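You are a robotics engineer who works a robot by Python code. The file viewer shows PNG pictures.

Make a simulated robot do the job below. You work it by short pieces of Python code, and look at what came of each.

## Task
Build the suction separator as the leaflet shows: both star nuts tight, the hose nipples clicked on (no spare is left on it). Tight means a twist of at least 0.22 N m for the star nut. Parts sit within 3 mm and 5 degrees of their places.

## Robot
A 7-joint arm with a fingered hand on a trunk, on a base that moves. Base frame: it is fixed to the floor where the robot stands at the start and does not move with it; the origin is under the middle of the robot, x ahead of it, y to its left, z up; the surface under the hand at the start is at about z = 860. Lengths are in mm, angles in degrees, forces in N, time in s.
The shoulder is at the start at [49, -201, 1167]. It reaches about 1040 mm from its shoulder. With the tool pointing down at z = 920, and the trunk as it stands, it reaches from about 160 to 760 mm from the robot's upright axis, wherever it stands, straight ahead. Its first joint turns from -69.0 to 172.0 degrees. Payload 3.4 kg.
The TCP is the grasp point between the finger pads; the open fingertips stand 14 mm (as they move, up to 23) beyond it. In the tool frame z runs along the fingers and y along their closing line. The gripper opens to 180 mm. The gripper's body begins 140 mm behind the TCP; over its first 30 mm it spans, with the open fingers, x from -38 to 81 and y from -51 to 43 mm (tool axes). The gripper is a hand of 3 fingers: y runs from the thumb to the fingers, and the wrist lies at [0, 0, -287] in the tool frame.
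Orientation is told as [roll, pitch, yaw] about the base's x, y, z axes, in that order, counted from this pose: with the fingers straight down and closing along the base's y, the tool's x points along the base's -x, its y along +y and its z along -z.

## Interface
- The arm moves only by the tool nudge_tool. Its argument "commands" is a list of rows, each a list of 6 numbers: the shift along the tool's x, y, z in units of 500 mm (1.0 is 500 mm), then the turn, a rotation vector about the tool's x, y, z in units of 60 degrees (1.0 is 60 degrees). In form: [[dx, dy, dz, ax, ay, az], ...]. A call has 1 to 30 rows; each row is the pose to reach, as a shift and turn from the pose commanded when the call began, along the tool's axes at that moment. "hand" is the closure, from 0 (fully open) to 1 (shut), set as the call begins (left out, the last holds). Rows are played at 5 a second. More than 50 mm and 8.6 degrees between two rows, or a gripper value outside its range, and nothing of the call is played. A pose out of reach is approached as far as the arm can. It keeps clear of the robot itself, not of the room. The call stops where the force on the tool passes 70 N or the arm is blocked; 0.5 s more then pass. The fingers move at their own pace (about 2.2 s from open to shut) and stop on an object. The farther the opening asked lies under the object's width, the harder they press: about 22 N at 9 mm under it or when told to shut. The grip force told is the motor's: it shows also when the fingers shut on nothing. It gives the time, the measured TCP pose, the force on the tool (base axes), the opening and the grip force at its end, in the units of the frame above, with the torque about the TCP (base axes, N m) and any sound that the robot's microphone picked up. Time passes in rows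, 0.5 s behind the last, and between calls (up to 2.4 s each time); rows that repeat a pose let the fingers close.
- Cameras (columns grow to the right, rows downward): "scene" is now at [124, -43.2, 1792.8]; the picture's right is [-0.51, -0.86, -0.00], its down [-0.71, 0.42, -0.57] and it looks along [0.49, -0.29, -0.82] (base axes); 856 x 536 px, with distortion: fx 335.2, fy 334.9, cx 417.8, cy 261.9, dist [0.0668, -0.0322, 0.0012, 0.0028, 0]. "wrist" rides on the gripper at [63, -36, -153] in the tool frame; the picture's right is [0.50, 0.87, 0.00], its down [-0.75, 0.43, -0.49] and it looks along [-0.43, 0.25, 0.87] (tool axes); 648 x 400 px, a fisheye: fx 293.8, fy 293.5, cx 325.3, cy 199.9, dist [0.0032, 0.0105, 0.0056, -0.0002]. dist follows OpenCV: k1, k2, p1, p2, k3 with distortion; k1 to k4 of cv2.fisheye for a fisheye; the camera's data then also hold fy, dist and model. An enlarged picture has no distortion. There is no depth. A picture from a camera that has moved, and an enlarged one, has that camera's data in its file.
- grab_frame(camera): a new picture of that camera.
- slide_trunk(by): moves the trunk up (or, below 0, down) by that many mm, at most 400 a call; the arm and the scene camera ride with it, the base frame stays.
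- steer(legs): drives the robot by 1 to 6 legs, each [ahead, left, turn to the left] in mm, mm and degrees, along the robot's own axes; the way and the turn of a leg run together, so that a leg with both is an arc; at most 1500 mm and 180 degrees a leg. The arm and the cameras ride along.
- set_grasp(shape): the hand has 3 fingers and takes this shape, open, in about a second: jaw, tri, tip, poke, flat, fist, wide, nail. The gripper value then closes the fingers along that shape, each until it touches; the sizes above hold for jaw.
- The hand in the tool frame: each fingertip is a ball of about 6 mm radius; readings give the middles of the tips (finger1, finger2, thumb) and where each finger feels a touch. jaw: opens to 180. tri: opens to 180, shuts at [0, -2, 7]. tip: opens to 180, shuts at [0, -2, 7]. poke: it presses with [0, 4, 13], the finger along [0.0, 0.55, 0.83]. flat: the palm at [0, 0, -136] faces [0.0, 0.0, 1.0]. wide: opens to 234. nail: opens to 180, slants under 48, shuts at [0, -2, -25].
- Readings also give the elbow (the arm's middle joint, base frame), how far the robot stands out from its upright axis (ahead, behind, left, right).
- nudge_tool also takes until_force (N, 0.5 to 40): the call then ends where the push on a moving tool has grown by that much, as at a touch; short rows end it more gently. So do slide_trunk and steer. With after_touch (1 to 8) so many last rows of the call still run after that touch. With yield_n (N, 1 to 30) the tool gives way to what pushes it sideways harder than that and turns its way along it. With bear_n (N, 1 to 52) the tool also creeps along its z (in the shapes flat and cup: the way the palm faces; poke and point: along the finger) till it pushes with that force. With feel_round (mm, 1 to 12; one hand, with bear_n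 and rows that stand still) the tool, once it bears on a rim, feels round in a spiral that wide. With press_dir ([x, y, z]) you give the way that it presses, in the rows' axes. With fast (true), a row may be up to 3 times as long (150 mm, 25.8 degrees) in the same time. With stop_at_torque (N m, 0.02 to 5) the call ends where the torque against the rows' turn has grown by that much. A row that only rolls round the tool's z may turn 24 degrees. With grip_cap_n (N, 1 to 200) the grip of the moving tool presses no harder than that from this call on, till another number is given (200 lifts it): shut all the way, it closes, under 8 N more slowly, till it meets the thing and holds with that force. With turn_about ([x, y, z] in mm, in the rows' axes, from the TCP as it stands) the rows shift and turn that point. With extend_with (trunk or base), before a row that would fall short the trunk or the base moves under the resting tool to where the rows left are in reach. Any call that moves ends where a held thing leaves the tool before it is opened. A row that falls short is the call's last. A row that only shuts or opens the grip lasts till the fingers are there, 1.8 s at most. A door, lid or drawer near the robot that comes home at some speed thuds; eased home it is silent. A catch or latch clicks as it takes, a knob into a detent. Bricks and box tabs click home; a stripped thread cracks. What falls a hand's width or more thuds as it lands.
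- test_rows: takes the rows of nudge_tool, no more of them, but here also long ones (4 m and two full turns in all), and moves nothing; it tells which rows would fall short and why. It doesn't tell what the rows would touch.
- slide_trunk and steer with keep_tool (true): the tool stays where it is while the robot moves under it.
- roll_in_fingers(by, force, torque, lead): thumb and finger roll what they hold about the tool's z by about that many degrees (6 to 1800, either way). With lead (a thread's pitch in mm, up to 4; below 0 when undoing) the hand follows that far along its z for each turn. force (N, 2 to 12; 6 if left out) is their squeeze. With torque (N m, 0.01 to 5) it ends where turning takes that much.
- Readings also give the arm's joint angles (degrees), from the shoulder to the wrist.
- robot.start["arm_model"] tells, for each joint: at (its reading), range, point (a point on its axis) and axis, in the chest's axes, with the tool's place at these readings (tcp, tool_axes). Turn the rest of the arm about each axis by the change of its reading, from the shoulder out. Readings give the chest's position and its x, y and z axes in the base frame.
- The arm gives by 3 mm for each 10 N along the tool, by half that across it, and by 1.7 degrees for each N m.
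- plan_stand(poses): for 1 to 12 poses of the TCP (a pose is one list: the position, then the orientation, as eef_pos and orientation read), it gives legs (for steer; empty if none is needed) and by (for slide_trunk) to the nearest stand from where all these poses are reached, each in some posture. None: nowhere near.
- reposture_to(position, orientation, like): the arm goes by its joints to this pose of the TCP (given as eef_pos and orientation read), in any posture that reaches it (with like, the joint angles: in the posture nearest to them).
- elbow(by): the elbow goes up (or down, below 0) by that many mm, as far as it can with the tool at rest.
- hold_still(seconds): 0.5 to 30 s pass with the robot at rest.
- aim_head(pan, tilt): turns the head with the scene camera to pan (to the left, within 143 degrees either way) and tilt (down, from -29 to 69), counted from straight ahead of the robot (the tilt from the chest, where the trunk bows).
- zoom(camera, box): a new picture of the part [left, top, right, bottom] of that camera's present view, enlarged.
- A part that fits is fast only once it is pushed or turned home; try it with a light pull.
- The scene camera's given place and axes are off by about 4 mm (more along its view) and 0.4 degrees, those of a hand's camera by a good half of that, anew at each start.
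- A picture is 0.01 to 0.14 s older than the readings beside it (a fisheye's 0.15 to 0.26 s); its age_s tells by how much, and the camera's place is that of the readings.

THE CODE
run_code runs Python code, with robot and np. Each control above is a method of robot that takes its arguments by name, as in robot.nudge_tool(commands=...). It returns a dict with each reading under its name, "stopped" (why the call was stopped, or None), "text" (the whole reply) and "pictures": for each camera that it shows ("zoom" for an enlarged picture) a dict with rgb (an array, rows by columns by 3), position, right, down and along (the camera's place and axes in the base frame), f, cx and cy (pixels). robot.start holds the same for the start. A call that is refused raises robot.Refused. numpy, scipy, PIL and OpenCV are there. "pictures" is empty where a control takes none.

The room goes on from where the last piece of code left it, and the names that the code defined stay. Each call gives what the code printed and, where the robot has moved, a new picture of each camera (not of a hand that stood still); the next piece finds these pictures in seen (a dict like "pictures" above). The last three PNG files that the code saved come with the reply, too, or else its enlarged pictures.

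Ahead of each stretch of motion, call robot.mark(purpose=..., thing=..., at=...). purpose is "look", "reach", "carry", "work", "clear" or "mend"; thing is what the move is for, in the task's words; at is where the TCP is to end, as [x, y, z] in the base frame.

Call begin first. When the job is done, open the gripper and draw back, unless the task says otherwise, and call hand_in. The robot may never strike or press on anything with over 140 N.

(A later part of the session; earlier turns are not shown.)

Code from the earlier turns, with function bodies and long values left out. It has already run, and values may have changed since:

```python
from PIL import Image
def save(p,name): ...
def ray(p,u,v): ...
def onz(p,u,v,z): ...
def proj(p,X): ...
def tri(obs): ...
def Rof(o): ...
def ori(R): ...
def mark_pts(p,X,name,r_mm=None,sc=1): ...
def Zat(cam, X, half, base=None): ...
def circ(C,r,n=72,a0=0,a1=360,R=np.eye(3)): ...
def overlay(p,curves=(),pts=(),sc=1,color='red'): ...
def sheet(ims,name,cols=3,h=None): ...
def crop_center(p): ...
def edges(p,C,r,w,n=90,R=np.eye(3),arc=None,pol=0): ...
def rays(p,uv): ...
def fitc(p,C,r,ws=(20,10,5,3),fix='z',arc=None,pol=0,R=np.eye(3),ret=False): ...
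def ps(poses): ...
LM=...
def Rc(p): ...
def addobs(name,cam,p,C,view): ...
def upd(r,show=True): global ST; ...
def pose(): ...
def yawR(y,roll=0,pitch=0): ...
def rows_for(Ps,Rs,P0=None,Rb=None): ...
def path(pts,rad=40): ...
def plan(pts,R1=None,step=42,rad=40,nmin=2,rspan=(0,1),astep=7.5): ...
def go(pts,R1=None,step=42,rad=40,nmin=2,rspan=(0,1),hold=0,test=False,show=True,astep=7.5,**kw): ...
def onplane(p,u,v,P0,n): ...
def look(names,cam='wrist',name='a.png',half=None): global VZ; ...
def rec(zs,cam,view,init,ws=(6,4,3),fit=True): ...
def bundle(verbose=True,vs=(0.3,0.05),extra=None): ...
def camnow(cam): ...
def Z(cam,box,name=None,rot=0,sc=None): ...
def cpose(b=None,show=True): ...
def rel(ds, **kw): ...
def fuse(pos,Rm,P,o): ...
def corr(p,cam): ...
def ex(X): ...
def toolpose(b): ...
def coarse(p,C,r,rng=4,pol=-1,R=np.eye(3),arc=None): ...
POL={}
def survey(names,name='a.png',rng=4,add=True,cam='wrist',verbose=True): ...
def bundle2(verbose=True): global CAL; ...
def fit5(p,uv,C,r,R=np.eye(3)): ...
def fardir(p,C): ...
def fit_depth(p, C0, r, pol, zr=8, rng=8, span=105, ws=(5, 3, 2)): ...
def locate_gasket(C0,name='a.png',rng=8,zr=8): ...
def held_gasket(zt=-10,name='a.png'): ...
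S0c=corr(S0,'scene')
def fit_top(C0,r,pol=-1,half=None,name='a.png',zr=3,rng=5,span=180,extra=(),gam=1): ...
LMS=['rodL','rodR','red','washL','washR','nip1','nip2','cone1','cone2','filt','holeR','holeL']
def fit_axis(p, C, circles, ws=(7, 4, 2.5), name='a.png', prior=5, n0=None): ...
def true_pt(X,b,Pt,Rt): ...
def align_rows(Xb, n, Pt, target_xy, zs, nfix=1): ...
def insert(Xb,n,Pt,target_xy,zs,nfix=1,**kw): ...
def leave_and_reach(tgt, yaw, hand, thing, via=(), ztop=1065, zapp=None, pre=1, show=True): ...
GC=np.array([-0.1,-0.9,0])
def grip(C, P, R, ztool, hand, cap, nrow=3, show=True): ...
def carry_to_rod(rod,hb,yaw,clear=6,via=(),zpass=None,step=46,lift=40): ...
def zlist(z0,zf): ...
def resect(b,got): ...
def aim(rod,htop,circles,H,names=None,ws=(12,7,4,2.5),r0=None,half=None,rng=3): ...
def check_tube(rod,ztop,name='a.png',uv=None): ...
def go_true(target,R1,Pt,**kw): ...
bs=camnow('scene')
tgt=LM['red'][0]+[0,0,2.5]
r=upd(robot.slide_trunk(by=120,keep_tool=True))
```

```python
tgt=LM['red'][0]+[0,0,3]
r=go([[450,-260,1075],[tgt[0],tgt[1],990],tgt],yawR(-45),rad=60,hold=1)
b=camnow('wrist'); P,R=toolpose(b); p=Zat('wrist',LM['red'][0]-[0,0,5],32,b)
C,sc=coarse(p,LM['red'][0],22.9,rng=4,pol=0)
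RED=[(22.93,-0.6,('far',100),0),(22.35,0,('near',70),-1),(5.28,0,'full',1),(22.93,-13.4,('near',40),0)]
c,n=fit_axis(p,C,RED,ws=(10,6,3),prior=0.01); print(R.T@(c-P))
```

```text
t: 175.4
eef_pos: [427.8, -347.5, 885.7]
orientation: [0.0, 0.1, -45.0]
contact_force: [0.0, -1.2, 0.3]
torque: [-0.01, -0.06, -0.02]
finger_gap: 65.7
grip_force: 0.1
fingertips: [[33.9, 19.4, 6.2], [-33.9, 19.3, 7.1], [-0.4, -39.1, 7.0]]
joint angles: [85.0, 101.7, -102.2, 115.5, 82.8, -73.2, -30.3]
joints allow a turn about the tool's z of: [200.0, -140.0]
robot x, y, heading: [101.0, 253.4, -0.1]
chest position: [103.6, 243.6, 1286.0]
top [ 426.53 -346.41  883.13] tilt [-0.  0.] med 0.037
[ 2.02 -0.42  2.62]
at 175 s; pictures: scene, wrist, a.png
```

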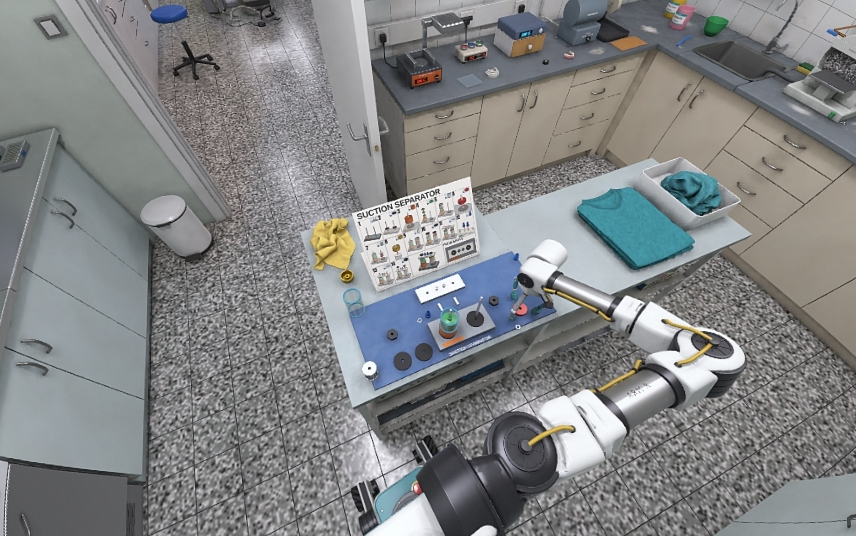

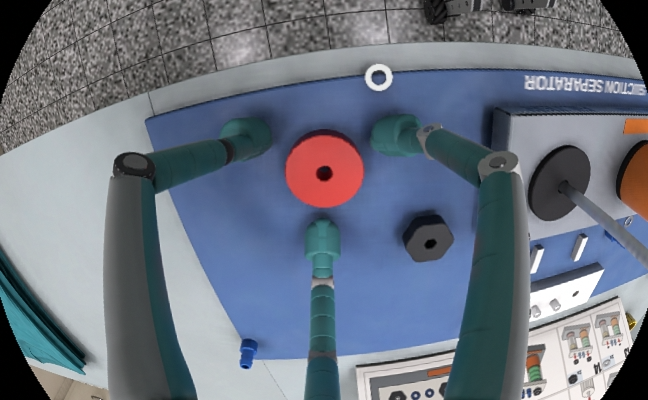

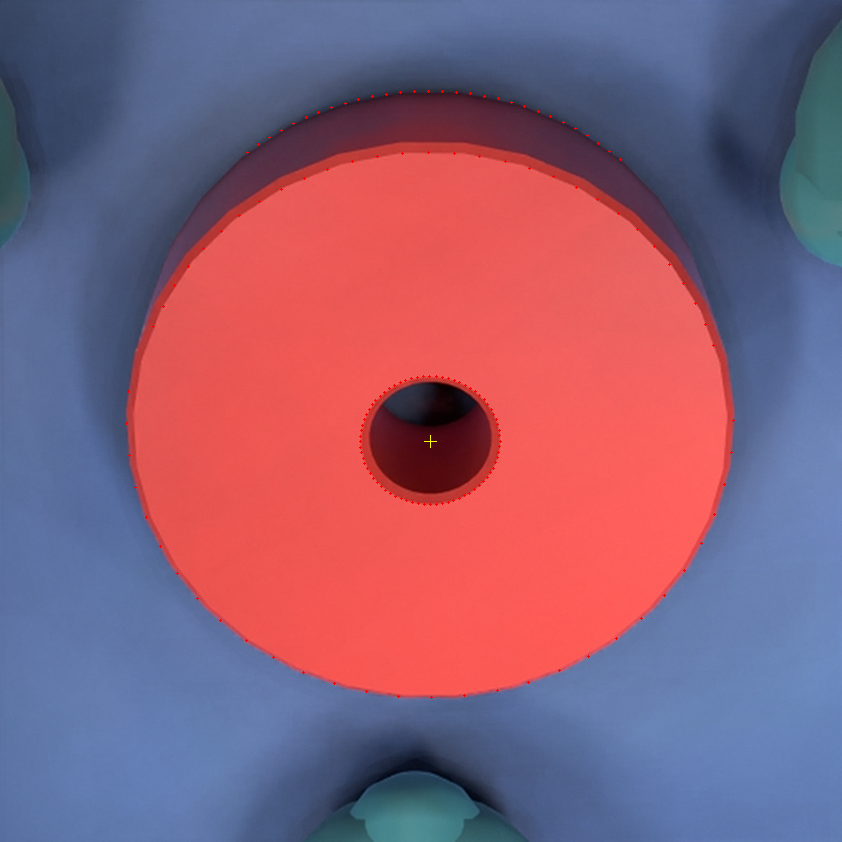

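```python
def carry_to_rod(rod,hb,yaw,clear=6,via=(),zpass=None,step=46,lift=40):
    R1=yawR(yaw); tgt=LM[rod][0]+[0,0,clear]-R1@hb; P,R=pose()
    zp=max(tgt[2]+12,1070) if zpass is None else zpass
    pts=[[P[0],P[1],P[2]+lift]]+[[v[0],v[1],v[2] if len(v)>2 else zp] for v in via]+[[tgt[0],tgt[1],zp],tgt]
    return go(pts,R1,step=step,rad=50,rspan=(0.08,0.92),hold=1)
r=grip(c,P,R,2.4,0.82,7,nrow=4)
if r['grip_force']>4:
    robot.mark(purpose='carry',thing='red disc',at=[469,-190.5,1061])
    ht=GC+[0,0,2.4]
    r=carry_to_rod('rodR',ht+[0,0,14],0,via=[(440,-300,1075)],zpass=1075,lift=90)
    Xb,n,Pt=aim('rodR',ht,RED,14)
```

```text
t: 176.3
eef_pos: [427.0, -346.1, 885.9]
orientation: [0.0, 0.1, -45.0]
contact_force: [-0.7, 0.5, -0.1]
mean force: [0.18, -0.02, 0.41]
torque: [-0.04, -0.04, 0.04]
finger_gap: 41.3
grip_force: 6.7
fingertips: [[23.1, 14.7, 6.5], [-22.6, 12.4, 6.7], [0.0, -25.6, 6.9]]
touch: [[20.1, 11.2, 6.8], [-19.3, 10.9, 6.7], [0.7, -21.8, 7.0]]
joint angles: [84.9, 101.7, -102.3, 115.8, 82.7, -73.2, -30.1]
joints allow a turn about the tool's z of: [200.0, -140.0]
robot x, y, heading: [101.0, 253.4, -0.1]
chest position: [103.7, 243.6, 1286.0]
t: 179.0
eef_pos: [468.7, -189.0, 1059.4]
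orientation: [-0.3, -0.1, 0.0]
contact_force: [-0.1, 0.1, -0.6]
torque: [-0.05, -0.01, 0.0]
finger_gap: 41.4
grip_force: 7.1
fingertips: [[23.8, 14.1, 7.4], [-22.6, 12.4, 6.7], [0.0, -25.6, 6.9]]
touch: [[20.5, 11.2, 6.2], [-18.2, 11.6, 7.0], [0.7, -21.5, 6.3]]
joint angles: [92.0, 92.6, -79.6, 132.9, 97.2, -98.7, -49.4]
joints allow a turn about the tool's z of: [220.0, -120.0]
robot x, y, heading: [101.1, 253.4, -0.1]
chest position: [105.6, 244.4, 1286.6]
true TCP [ 468.62 -189.09 1059.47] shift [-0.06 -0.05 -0.04] +- [0.22 0.28 0.21] rot [0.02 0.03 0.11] cost 0.6 n 6
['rodL', 'washL', 'nip1', 'nip2', 'filt', 'holeR']
top [ 467.71 -190.11 1057.24] tilt [-0.88 -0.52] med 0.039
in tool [ 0.98 -1.06  2.28] bottom-rod [-1.22  0.08  5.2 ] n [-0.01  0.02  1.  ]
at 179 s; pictures: scene, wrist, a.png
```

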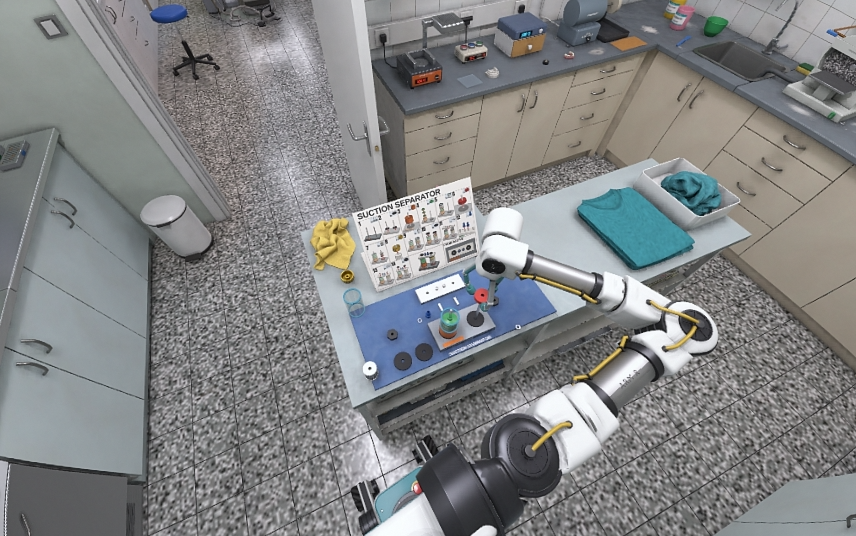

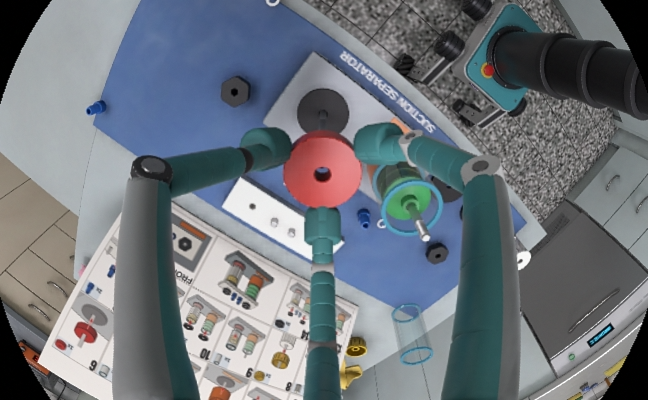

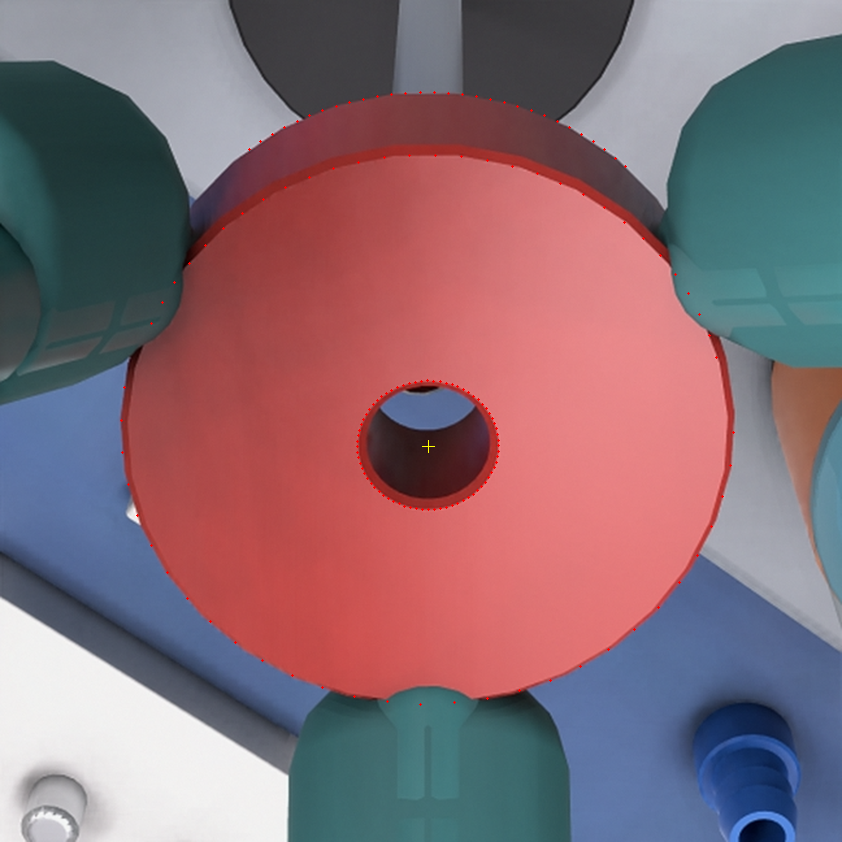

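```python
robot.mark(purpose='carry',thing='red disc',at=[470,-189,914.5])
r=insert(Xb,n,Pt,LM['rodR'][0],[Xb[2]-1]+zlist(Xb[2],898)[1:],until_force=4)
```

```text
t: 181.5
eef_pos: [471.4, -188.9, 1035.7]
orientation: [0.6, 0.3, 0.1]
contact_force: [-1.7, -0.6, 2.0]
torque: [-0.02, 0.04, 0.04]
finger_gap: 42.5
grip_force: 7.2
fingertips: [[24.5, 13.3, 7.5], [-22.3, 13.4, 7.8], [0.0, -25.6, 6.9]]
touch: [[20.8, 11.2, 7.1], [-19.0, 11.4, 7.3], [1.3, -23.1, 7.3]]
joint angles: [89.3, 92.7, -81.2, 132.2, 95.3, -95.2, -50.4]
joints allow a turn about the tool's z of: [220.0, -120.0]
robot x, y, heading: [101.0, 253.4, -0.1]
chest position: [104.2, 245.4, 1287.0]
stopped in row 10: the force on the tool changed by as much as was asked; the commanded pose now lies on the row's line, as far along as the tool got
at 181 s; pictures: scene, wrist
```

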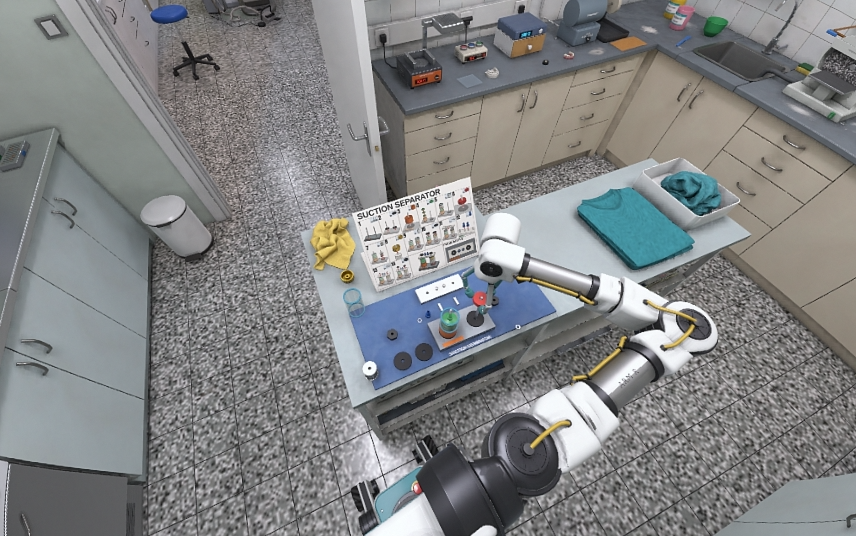

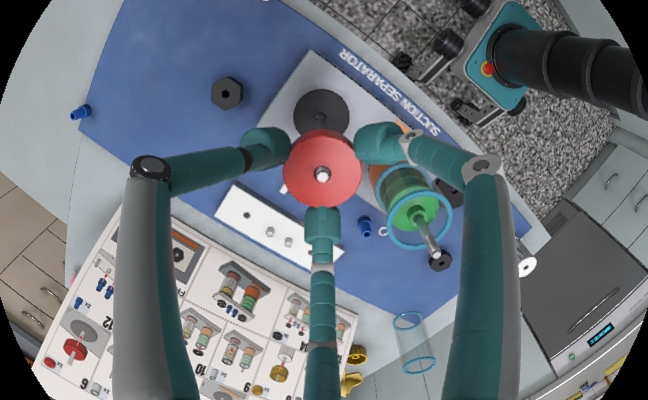

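```python
def reaim(rod,htop,circles,H,ws=(8,5,3)):
    b,got=survey(LMS,name=None,verbose=False,add=False)
    Pt,Rt=resect(b,got); print(list(got))
    P,R=toolpose(b); C=P+R@htop
    p=Zat('wrist',C-[0,0,H/3],max(c[0] for c in circles)*1.2+4,b)
    c,n=fit_axis(p,C,circles,ws=ws)
    Xb=true_pt(c-H*n,b,Pt,Rt); n=Rt@R.T@n; print('in tool',R.T@(c-P),'top-rod',Xb+H*n-LM[rod][0],'bottom-rod',Xb-LM[rod][0],'n',n)
    return Xb,n,Pt
Xb,n,Pt=reaim('rodR',np.array([1,-1,2.3]),RED,14)
```

```text
true TCP [ 470.9  -189.03 1035.04] shift [-0.44  0.02 -0.77] +- [0.14 0.13 0.16] rot [ 0.07  0.02 -0.02] cost 0.7 n 8
['rodL', 'rodR', 'washL', 'nip1', 'nip2', 'filt', 'holeR', 'holeL']
top [ 469.91 -190.55 1033.9 ] tilt [0.27 0.17] med 0.036
in tool [ 1.42 -1.52  1.91] top-rod [ 0.48 -0.08 -4.87] bottom-rod [  0.44   0.   -18.87] n [ 0.   -0.01  1.  ]
at 181 s; pictures: a.png
```

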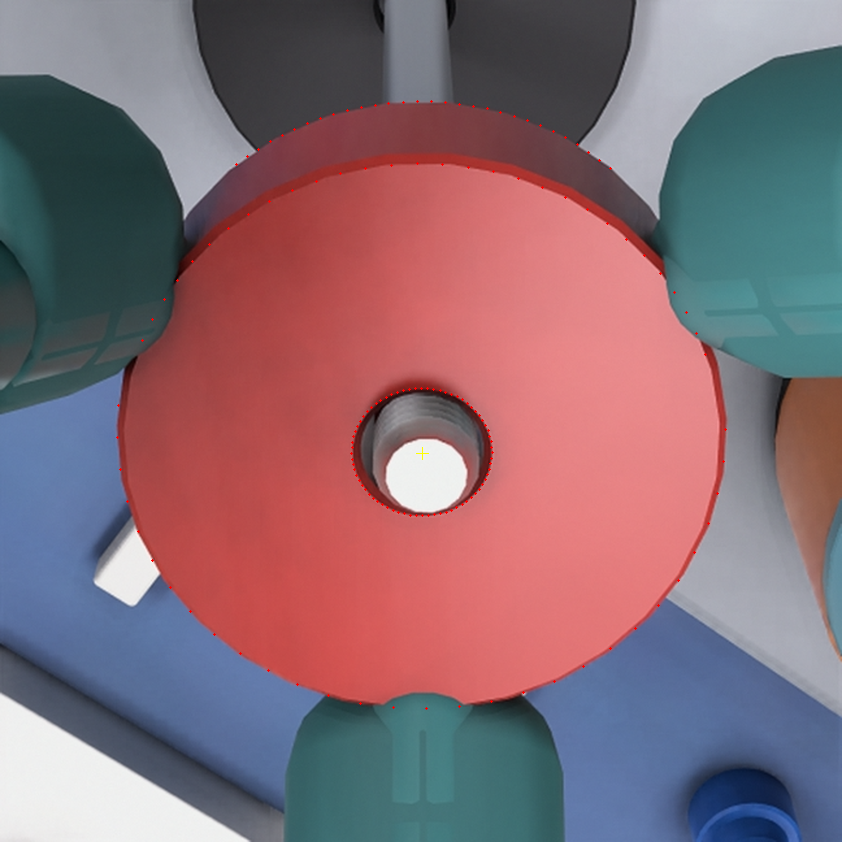

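```python
Xb2=Xb+[0.55,0.15,0]
r=insert(Xb2,np.array([0,0,1.]),Pt,LM['rodR'][0],[1019.5,1018,1016,1012,1000,980,960,940,920,905,901.5,899,897.5,896.5],until_force=5)
```

```text
t: 182.9
eef_pos: [471.0, -188.9, 1035.5]
orientation: [0.6, 0.3, 0.1]
contact_force: [0.1, -0.3, 1.7]
torque: [0.01, -0.02, 0.02]
finger_gap: 43.2
grip_force: 6.9
fingertips: [[23.1, 13.4, 6.6], [-23.4, 12.9, 7.1], [0.0, -27.2, 8.0]]
touch: [[20.4, 11.1, 7.0], [-18.9, 10.6, 6.3], [1.0, -22.4, 6.7]]
joint angles: [89.0, 92.9, -80.9, 132.3, 95.2, -95.0, -50.5]
joints allow a turn about the tool's z of: [220.0, -120.0]
robot x, y, heading: [101.0, 253.5, -0.1]
chest position: [104.5, 245.6, 1287.0]
stopped in row 5: the force on the tool changed by as much as was asked; the commanded pose now lies on the row's line, as far along as the tool got
at 183 s; pictures: scene, wrist
```

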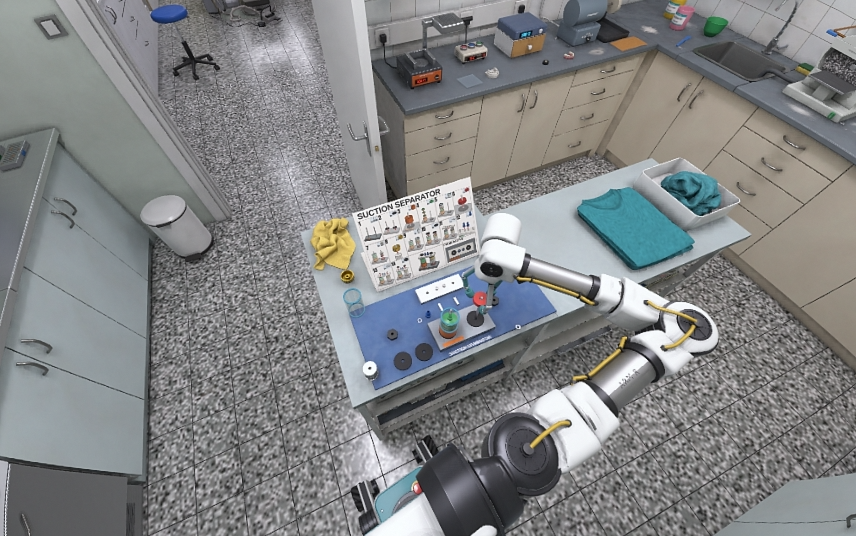

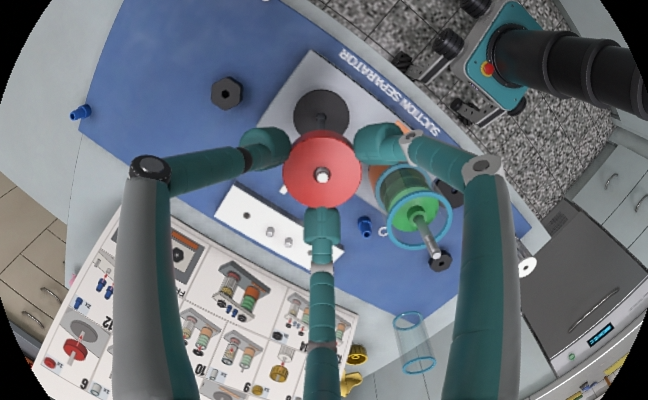

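```python
Xb,n,Pt=reaim('rodR',np.array([1,-1.3,1.9]),RED,14)
```

```text
true TCP [ 470.59 -189.08 1034.73] shift [-0.48 -0.11 -0.85] +- [0.14 0.13 0.16] rot [0.1  0.01 0.02] cost 0.9 n 8
['rodL', 'rodR', 'washL', 'nip1', 'nip2', 'filt', 'holeR', 'holeL']
top [ 469.95 -190.52 1034.  ] tilt [0.34 0.08] med 0.037
in tool [ 1.12 -1.57  1.57] top-rod [ 0.47 -0.18 -4.85] bottom-rod [  0.45  -0.08 -18.85] n [ 0.   -0.01  1.  ]
at 183 s; pictures: a.png
```

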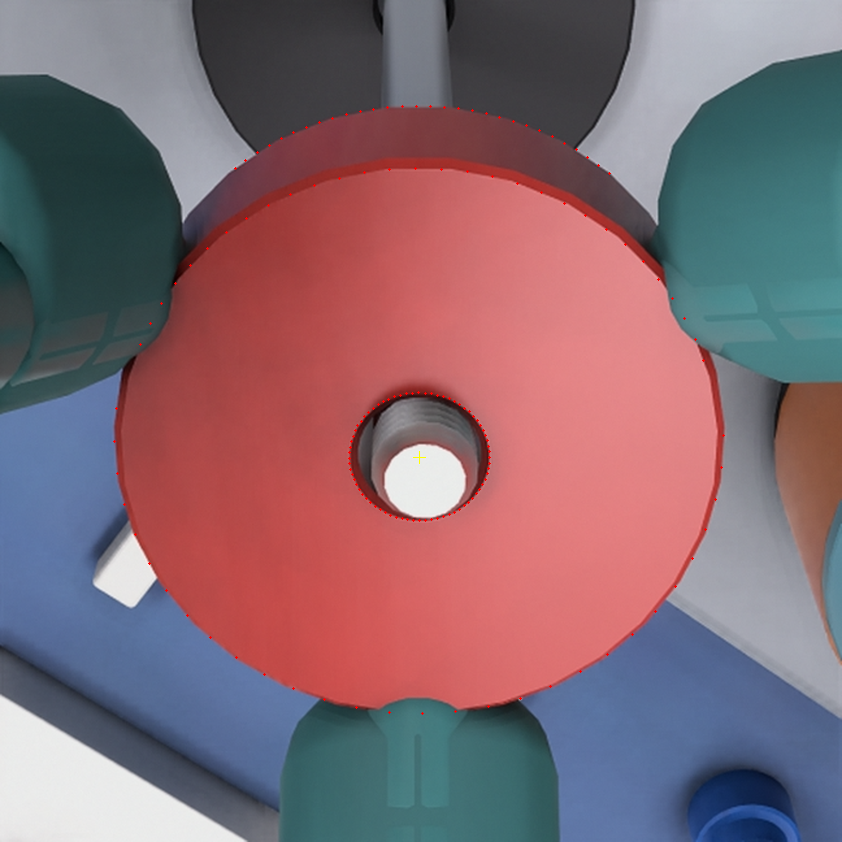

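```python
import inspect
print(pose())
print(Xb,n,Pt)
print(RED)
```

```text
(array([ 471. , -188.9, 1035.5]), array([[-1.  , -0.  , -0.01],
       [-0.  ,  1.  ,  0.01],
       [ 0.01,  0.01, -1.  ]]))
[ 469.44 -190.53 1019.15] [ 0.   -0.01  1.  ] [ 470.59 -189.08 1034.73]
[(22.93, -0.6, ('far', 100), 0), (22.35, 0, ('near', 70), -1), (5.28, 0, 'full', 1), (22.93, -13.4, ('near', 40), 0)]
at 183 s; pictures: none, as the robot has not moved
```

```python
robot.mark(purpose='mend',thing='red disc',at=[470.0,-189.0,1037.0])
r=rel([[0,0,2.5],[-0.5,0.1,2.5],[-0.5,0.1,2.5]])
print(r['text'])
P,R=pose()
htop=R.T@(Xb+14*n-Pt); print(htop)
Xb,n,Pt=reaim('rodR',htop,RED,14)
print(Pt)
```

```text
t: 183.8
eef_pos: [471.1, -189.3, 1037.5]
orientation: [0.6, 0.3, 0.1]
contact_force: [1.1, -0.8, -0.4]
torque: [0.03, 0.0, -0.01]
finger_gap: 43.5
grip_force: 6.7
fingertips: [[23.1, 13.4, 6.6], [-23.4, 12.9, 7.1], [0.0, -27.2, 8.0]]
touch: [[20.6, 9.8, 6.6], [-19.1, 11.0, 7.1], [1.6, -22.2, 6.2]]
joint angles: [89.1, 93.0, -80.7, 132.5, 95.5, -95.3, -50.4]
joints allow a turn about the tool's z of: [220.0, -120.0]
robot x, y, heading: [101.0, 253.4, -0.1]
chest position: [105.0, 244.8, 1286.2]
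t: 183.8
eef_pos: [471.1, -189.3, 1037.5]
orientation: [0.6, 0.3, 0.1]
contact_force: [1.1, -0.8, -0.4]
torque: [0.03, 0.0, -0.01]
finger_gap: 43.5
grip_force: 6.7
shape: tri
fingertips: [[23.1, 13.4, 6.6], [-23.4, 12.9, 7.1], [0.0, -27.2, 8.0]]
touch: [[20.6, 9.8, 6.6], [-19.1, 11.0, 7.1], [1.6, -22.2, 6.2]]
joint angles: [89.1, 93.0, -80.7, 132.5, 95.5, -95.3, -50.4]
elbow: [134.2, -335.0, 1291.7]
joints allow a turn about the tool's z of: [220.0, -120.0]
trunk travel left (down, up): [-393.0, 149.0]
robot x, y, heading: [101.0, 253.4, -0.1]
stands out: [440.0, 274.0, 256.0, 667.0]
chest position: [105.0, 244.8, 1286.2]
chest axes: [[0.9998, -0.0017, -0.0185], [0.0018, 1.0, 0.0059], [0.0185, -0.0059, 0.9998]]
head pan, tilt: [-30.5, 55.0]
[ 1.12 -1.57  1.58]
true TCP [ 469.59 -189.02 1036.66] shift [-1.53  0.21 -1.05] +- [0.14 0.14 0.17] rot [ 0.07  0.   -0.04] cost 1.3 n 8
['rodL', 'rodR', 'washL', 'nip1', 'nip2', 'filt', 'holeR', 'holeL']
top [ 470.03 -190.86 1036.08] tilt [ 0.38 -0.07] med 0.040
in tool [ 1.08 -1.64  1.62] top-rod [-0.49 -0.19 -2.97] bottom-rod [ -0.47  -0.08 -16.97] n [-0.   -0.01  1.  ]
[ 469.59 -189.02 1036.66]
at 184 s; pictures: scene, wrist, a.png
```

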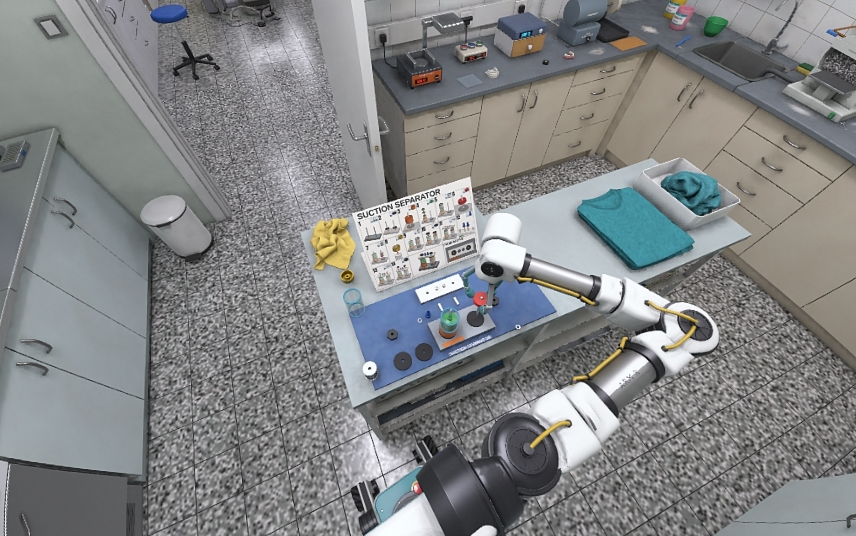

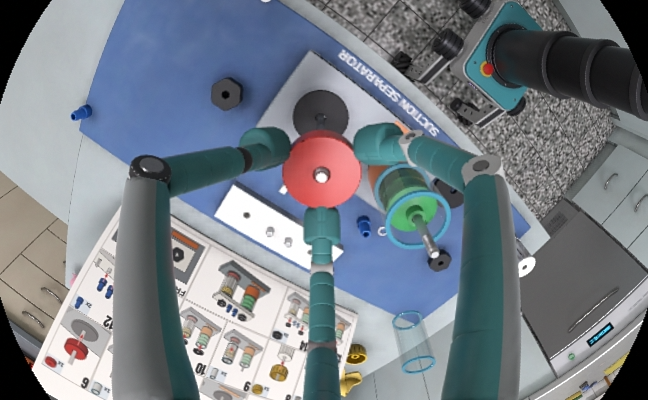

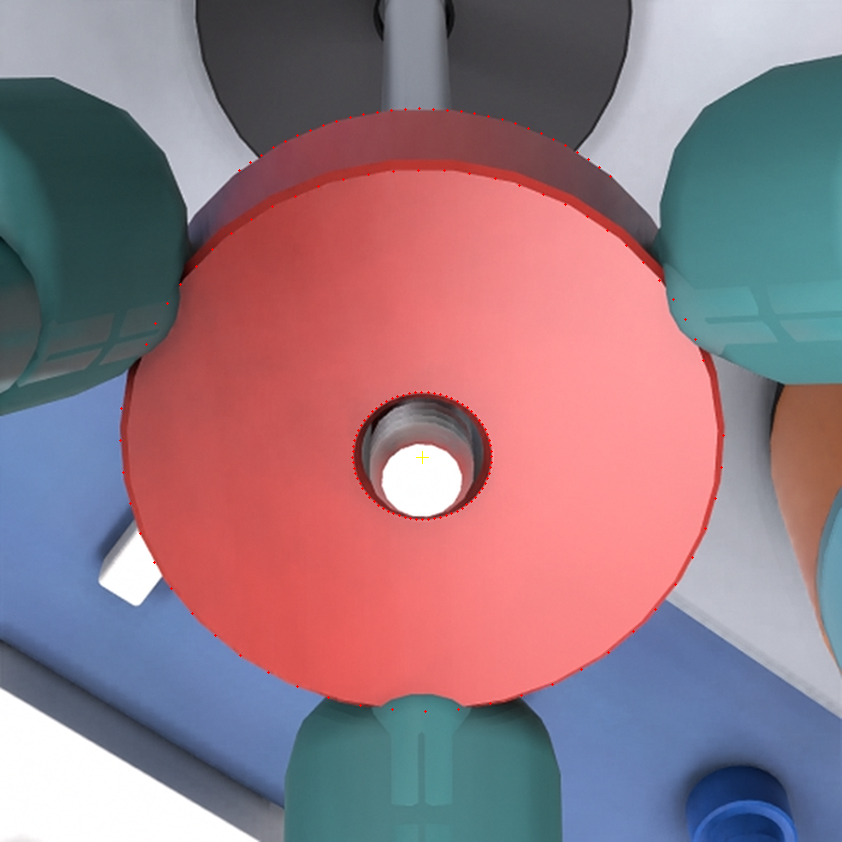

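```python
robot.mark(purpose='carry',thing='red disc',at=[470.5,-189.0,914.5])
z0=Xb[2]
zs=[z0,z0-1.5,1017.5,1015,1010,1000,980,960,940,920,905,901.5,899,897.5,896.5]
r=rel([[0.45,0.08,z-z0] for z in zs],until_force=4)
print(r['stopped'])
```

```text
t: 185.4
eef_pos: [470.1, -187.8, 1035.2]
orientation: [0.6, 0.3, 0.0]
contact_force: [1.1, -0.8, 0.9]
torque: [-0.04, 0.01, 0.02]
finger_gap: 43.9
grip_force: 6.9
fingertips: [[23.0, 12.2, 6.0], [-23.4, 12.9, 7.1], [0.0, -27.2, 8.0]]
touch: [[21.1, 9.3, 6.1], [-19.0, 11.3, 7.0], [1.0, -23.2, 7.2]]
joint angles: [88.7, 92.9, -80.6, 132.5, 95.2, -95.0, -50.3]
joints allow a turn about the tool's z of: [220.0, -120.0]
robot x, y, heading: [101.0, 253.4, -0.1]
chest position: [104.9, 244.7, 1286.2]
stopped in row 5: the force on the tool changed by as much as was asked; the commanded pose now lies on the row's line, as far along as the tool got
stopped in row 5: the force on the tool changed by as much as was asked; the commanded pose now lies on the row's line, as far along as the tool got
at 185 s; pictures: scene, wrist
```

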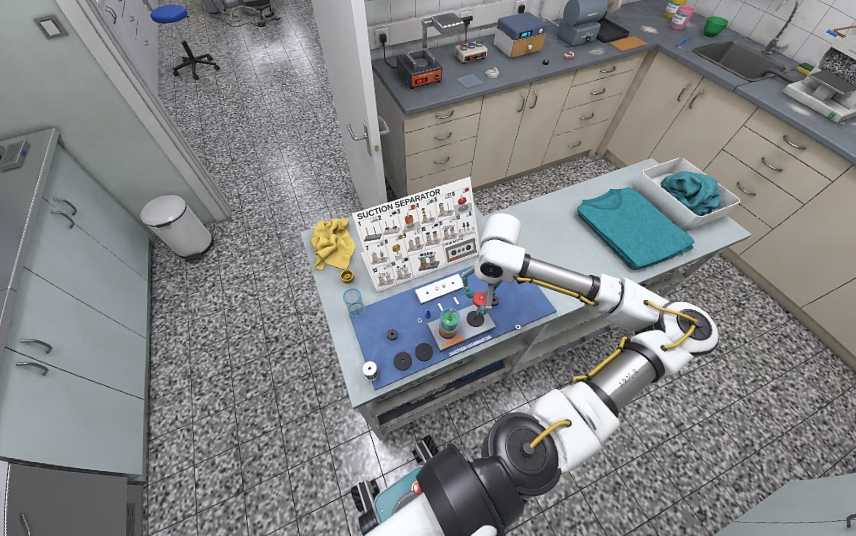

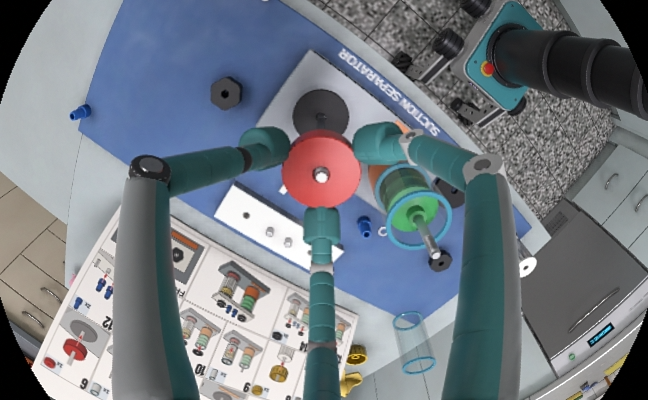

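```python
htop=np.array([1.08,-1.64,1.62])
Xb,n,Pt=reaim('rodR',htop,RED,14)
print(Pt, pose())
```

```text
true TCP [ 470.5  -188.51 1034.61] shift [ 0.3  -0.65 -0.62] +- [0.15 0.14 0.22] rot [ 0.05 -0.04  0.06] cost 0.7 n 7
['rodL', 'rodR', 'washL', 'nip1', 'filt', 'holeR', 'holeL']
top [ 469.16 -189.88 1033.72] tilt [0.77 0.73] med 0.035
in tool [ 1.03 -2.04  1.49] top-rod [ 0.48 -0.08 -4.89] bottom-rod [  0.31   0.12 -18.89] n [ 0.01 -0.01  1.  ]
[ 470.5  -188.51 1034.61] (array([ 470.1, -187.8, 1035.2]), array([[-1.  ,  0.  , -0.01],
       [-0.  ,  1.  ,  0.01],
       [ 0.01,  0.01, -1.  ]]))
at 185 s; pictures: a.png
```

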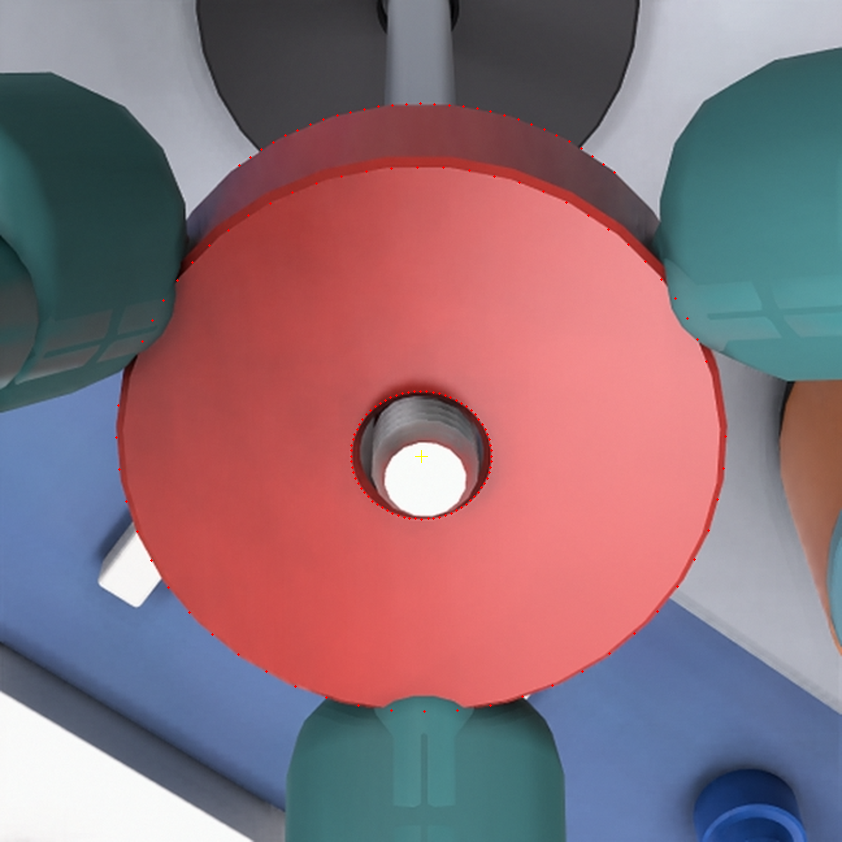

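```python
robot.mark(purpose='mend',thing='red disc',at=[470.0,-188.7,1028])
pts=[(-0.3,-0.1),(-0.6,-0.2),(-0.9,-0.2),(-1.2,-0.2),(-1.1,-0.7),(-0.6,-0.9),(-0.5,-0.2),(-0.5,-0.2)]
r=rel([[x,y,0] for x,y in pts],bear_n=2)
print(r['stopped'])
Xb,n,Pt=reaim('rodR',htop,RED,14)
```

```text
t: 187.3
eef_pos: [470.2, -189.3, 1029.7]
orientation: [0.6, 0.3, 0.1]
contact_force: [-0.2, 0.1, -1.4]
torque: [0.01, 0.02, 0.0]
finger_gap: 43.9
grip_force: 7.2
fingertips: [[23.0, 12.2, 6.0], [-23.4, 12.9, 7.1], [0.0, -27.2, 8.0]]
touch: [[22.1, 10.9, 5.8], [-18.4, 10.1, 6.8], [2.1, -23.1, 5.8]]
joint angles: [88.1, 93.1, -81.0, 132.7, 94.7, -94.3, -50.4]
joints allow a turn about the tool's z of: [220.0, -120.0]
robot x, y, heading: [101.0, 253.4, -0.1]
chest position: [105.0, 244.7, 1286.2]
None
true TCP [ 469.71 -188.66 1030.56] shift [-0.33  0.42  0.67] +- [0.13 0.13 0.16] rot [ 0.08 -0.07  0.06] cost 0.8 n 8
['rodL', 'rodR', 'washL', 'nip1', 'nip2', 'filt', 'holeR', 'holeL']
top [ 468.98 -191.05 1028.27] tilt [0.97 0.84] med 0.036
in tool [ 1.05 -1.98  1.6 ] top-rod [-0.33 -0.18 -9.06] bottom-rod [ -0.52   0.08 -23.06] n [ 0.01 -0.02  1.  ]
at 187 s; pictures: scene, wrist, a.png
```

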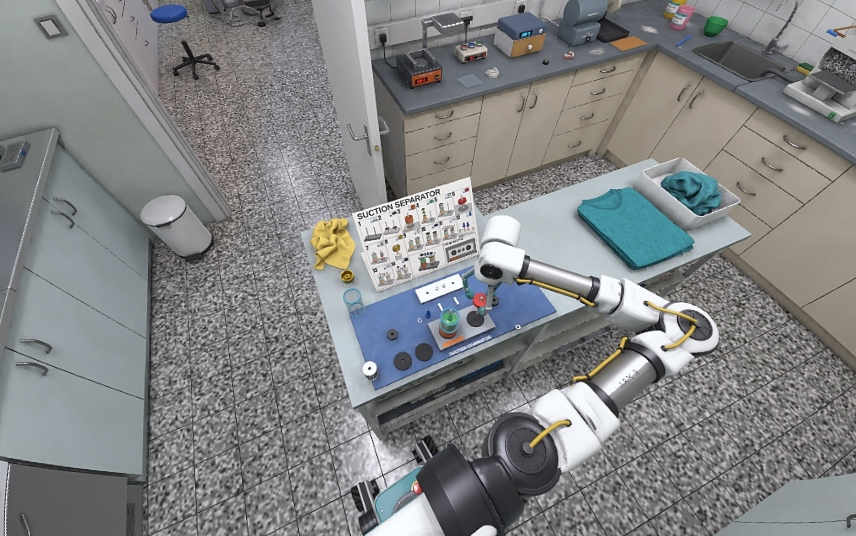

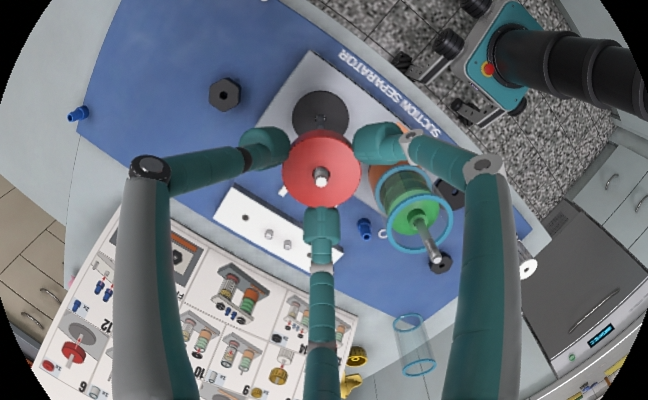

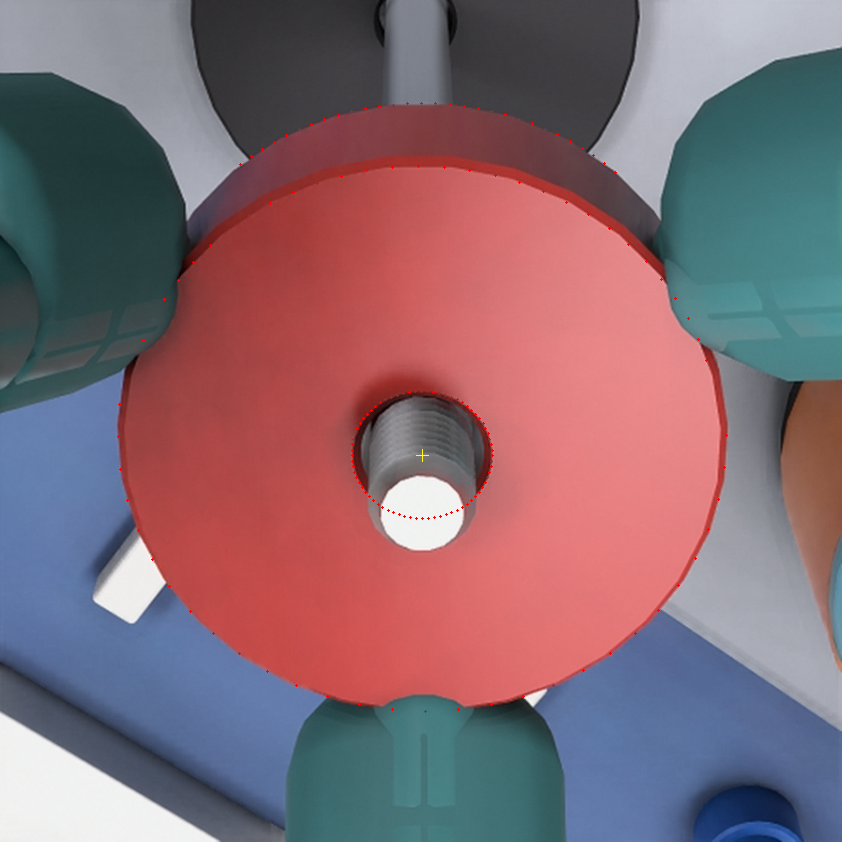

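```python
robot.mark(purpose='carry',thing='red disc',at=[470.0,-188.7,914.0])
z0=Xb[2]
zs=[1005,990,970,950,930,912,905,901.5,899,897.5,896.5]
r=rel([[0.15,0.0,z-z0] for z in zs],until_force=4.5)
print(r['stopped'])
P,R=pose(); print(P, 'disc bottom',P[2]-15.6)
```

```text
t: 193.3
eef_pos: [470.2, -189.2, 913.9]
orientation: [0.5, 0.3, 0.0]
contact_force: [-0.8, -1.3, 2.4]
torque: [-0.01, -0.03, 0.03]
finger_gap: 42.9
grip_force: 7.1
fingertips: [[22.8, 13.1, 6.8], [-22.9, 11.7, 7.2], [0.0, -27.2, 8.0]]
touch: [[21.1, 10.3, 5.7], [-18.1, 9.0, 7.1], [0.7, -23.3, 7.4]]
joint angles: [75.8, 91.9, -89.7, 131.2, 80.7, -78.4, -49.9]
joints allow a turn about the tool's z of: [220.0, -120.0]
robot x, y, heading: [101.0, 253.4, -0.1]
chest position: [104.6, 244.9, 1286.2]
stopped in row 11: the force on the tool changed by as much as was asked; the commanded pose now lies on the row's line, as far along as the tool got
stopped in row 11: the force on the tool changed by as much as was asked; the commanded pose now lies on the row's line, as far along as the tool got
[ 470.2 -189.2  913.9] disc bottom 898.3
at 193 s; pictures: scene, wrist
```

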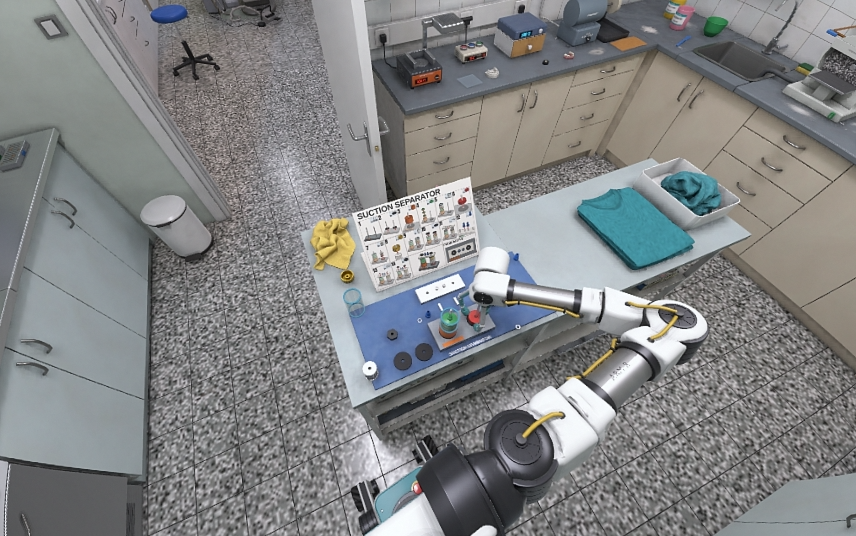

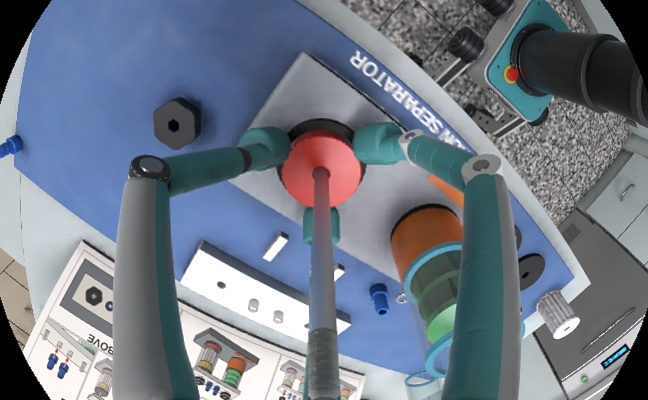

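```python
b=camnow('wrist')
ps=[Zat('wrist',np.array([498,-297,876.]),30,b),Zat('wrist',np.array([491,177.5,895.]),45,b),Zat('wrist',np.array([634,-161,886.]),35,b),Zat('wrist',np.array([567,-71,882.]),25,b)]
print(LM, POL, LMS)
```

```text
{'rodL': (array([ 481.42,  -91.12, 1037.98]), 2.97), 'rodR': (array([ 468.99, -190.45, 1038.  ]), 2.97), 'washL': (array([567.04, -37.42, 869.16]), 7.85), 'cone1': (array([632.26,  -7.23, 885.87]), 8), 'cone2': (array([637.11, 194.21, 877.74]), 8), 'filt': (array([491.  , 177.76, 920.91]), 20.4), 'nip1': (array([566.88, -70.62, 897.7 ]), 5.45), 'red': (array([ 428.43, -347.7 ,  881.24]), 22.6), 'washR': (array([ 383.59, -303.97,  868.14]), 7.85), 'nip2': (array([ 599.86, -476.18,  897.62]), 5.4), 'cone3': (array([ 393.2 , -629.35,  877.8 ]), 8), 'g3': (array([ 427.32, -444.54,  873.56]), 5.28), 'g4': (array([ 545.32, -564.48,  870.6 ]), 28.3), 'org': (array([ 757, -651,  908]), 28.3), 'holeR': (array([ 624.95, -209.88,  882.05]), 4.92), 'holeL': (array([ 637.25, -110.95,  882.  ]), 4.92), 'pegR': (array([ 630.67, -174.61,  891.  ]), 3.2), 'pegL': (array([ 634.42, -146.84,  891.  ]), 3.2)} {'g4': 1, 'org': 1, 'holeR': 1, 'holeL': 1} ['rodL', 'rodR', 'washL', 'washR', 'nip1', 'nip2', 'filt', 'holeR', 'holeL']
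at 193 s; pictures: 714_zoom.png, 715_zoom.png, 716_zoom.png
```

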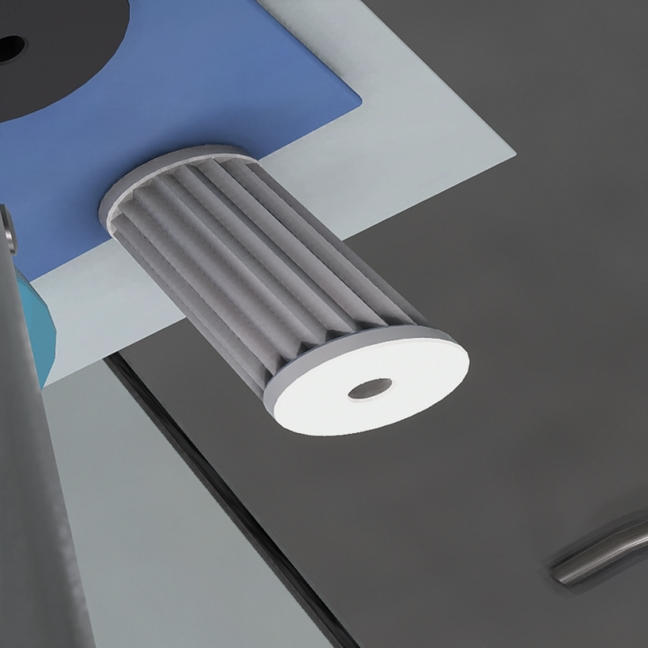

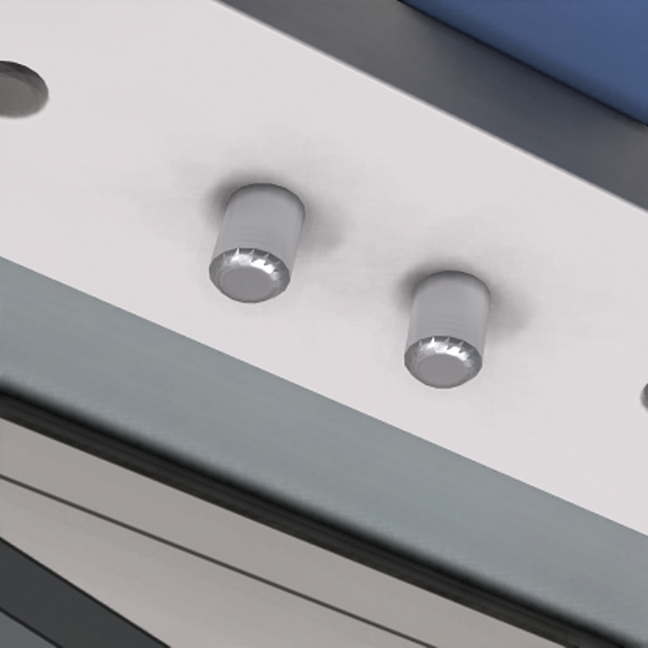

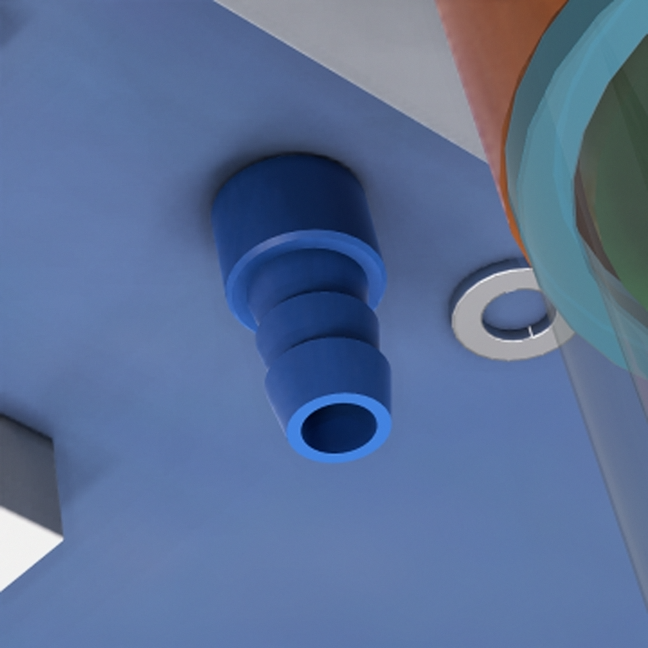

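```python
b,got=survey(LMS,name=None,add=False)
Pt,Rt=resect(b,got)
keep={'nutR':ps[0],'filt':ps[1],'pegs':ps[2],'nip':ps[3],'b':b,'Pt':Pt,'Rt':Rt}
Image.fromarray(ps[0]['rgb']).resize((900,900),Image.LANCZOS).save('a.png')
```

```text
washL d [-0.28 -0.99] r 7.87/7.85 q 1.00 sc 3.6 
nip1 d [-0.29 -0.89] r 5.47/5.45 q 0.99 sc 4.0 
filt d [-0.02 -2.31] r 20.64/20.40 q 0.96 sc 5.0 
holeR d [-0.66 -0.65] r 4.87/4.92 q 0.97 sc 5.0 
holeL d [-0.66 -0.81] r 4.86/4.92 q 0.98 sc 2.5 REJ
true TCP [ 470.24 -188.64  914.38] shift [0.04 0.39 0.37] +- [0.7  0.4  0.69] rot [ 0.04 -0.02  0.06] cost 0.2 n 4
at 193 s; pictures: a.png
```

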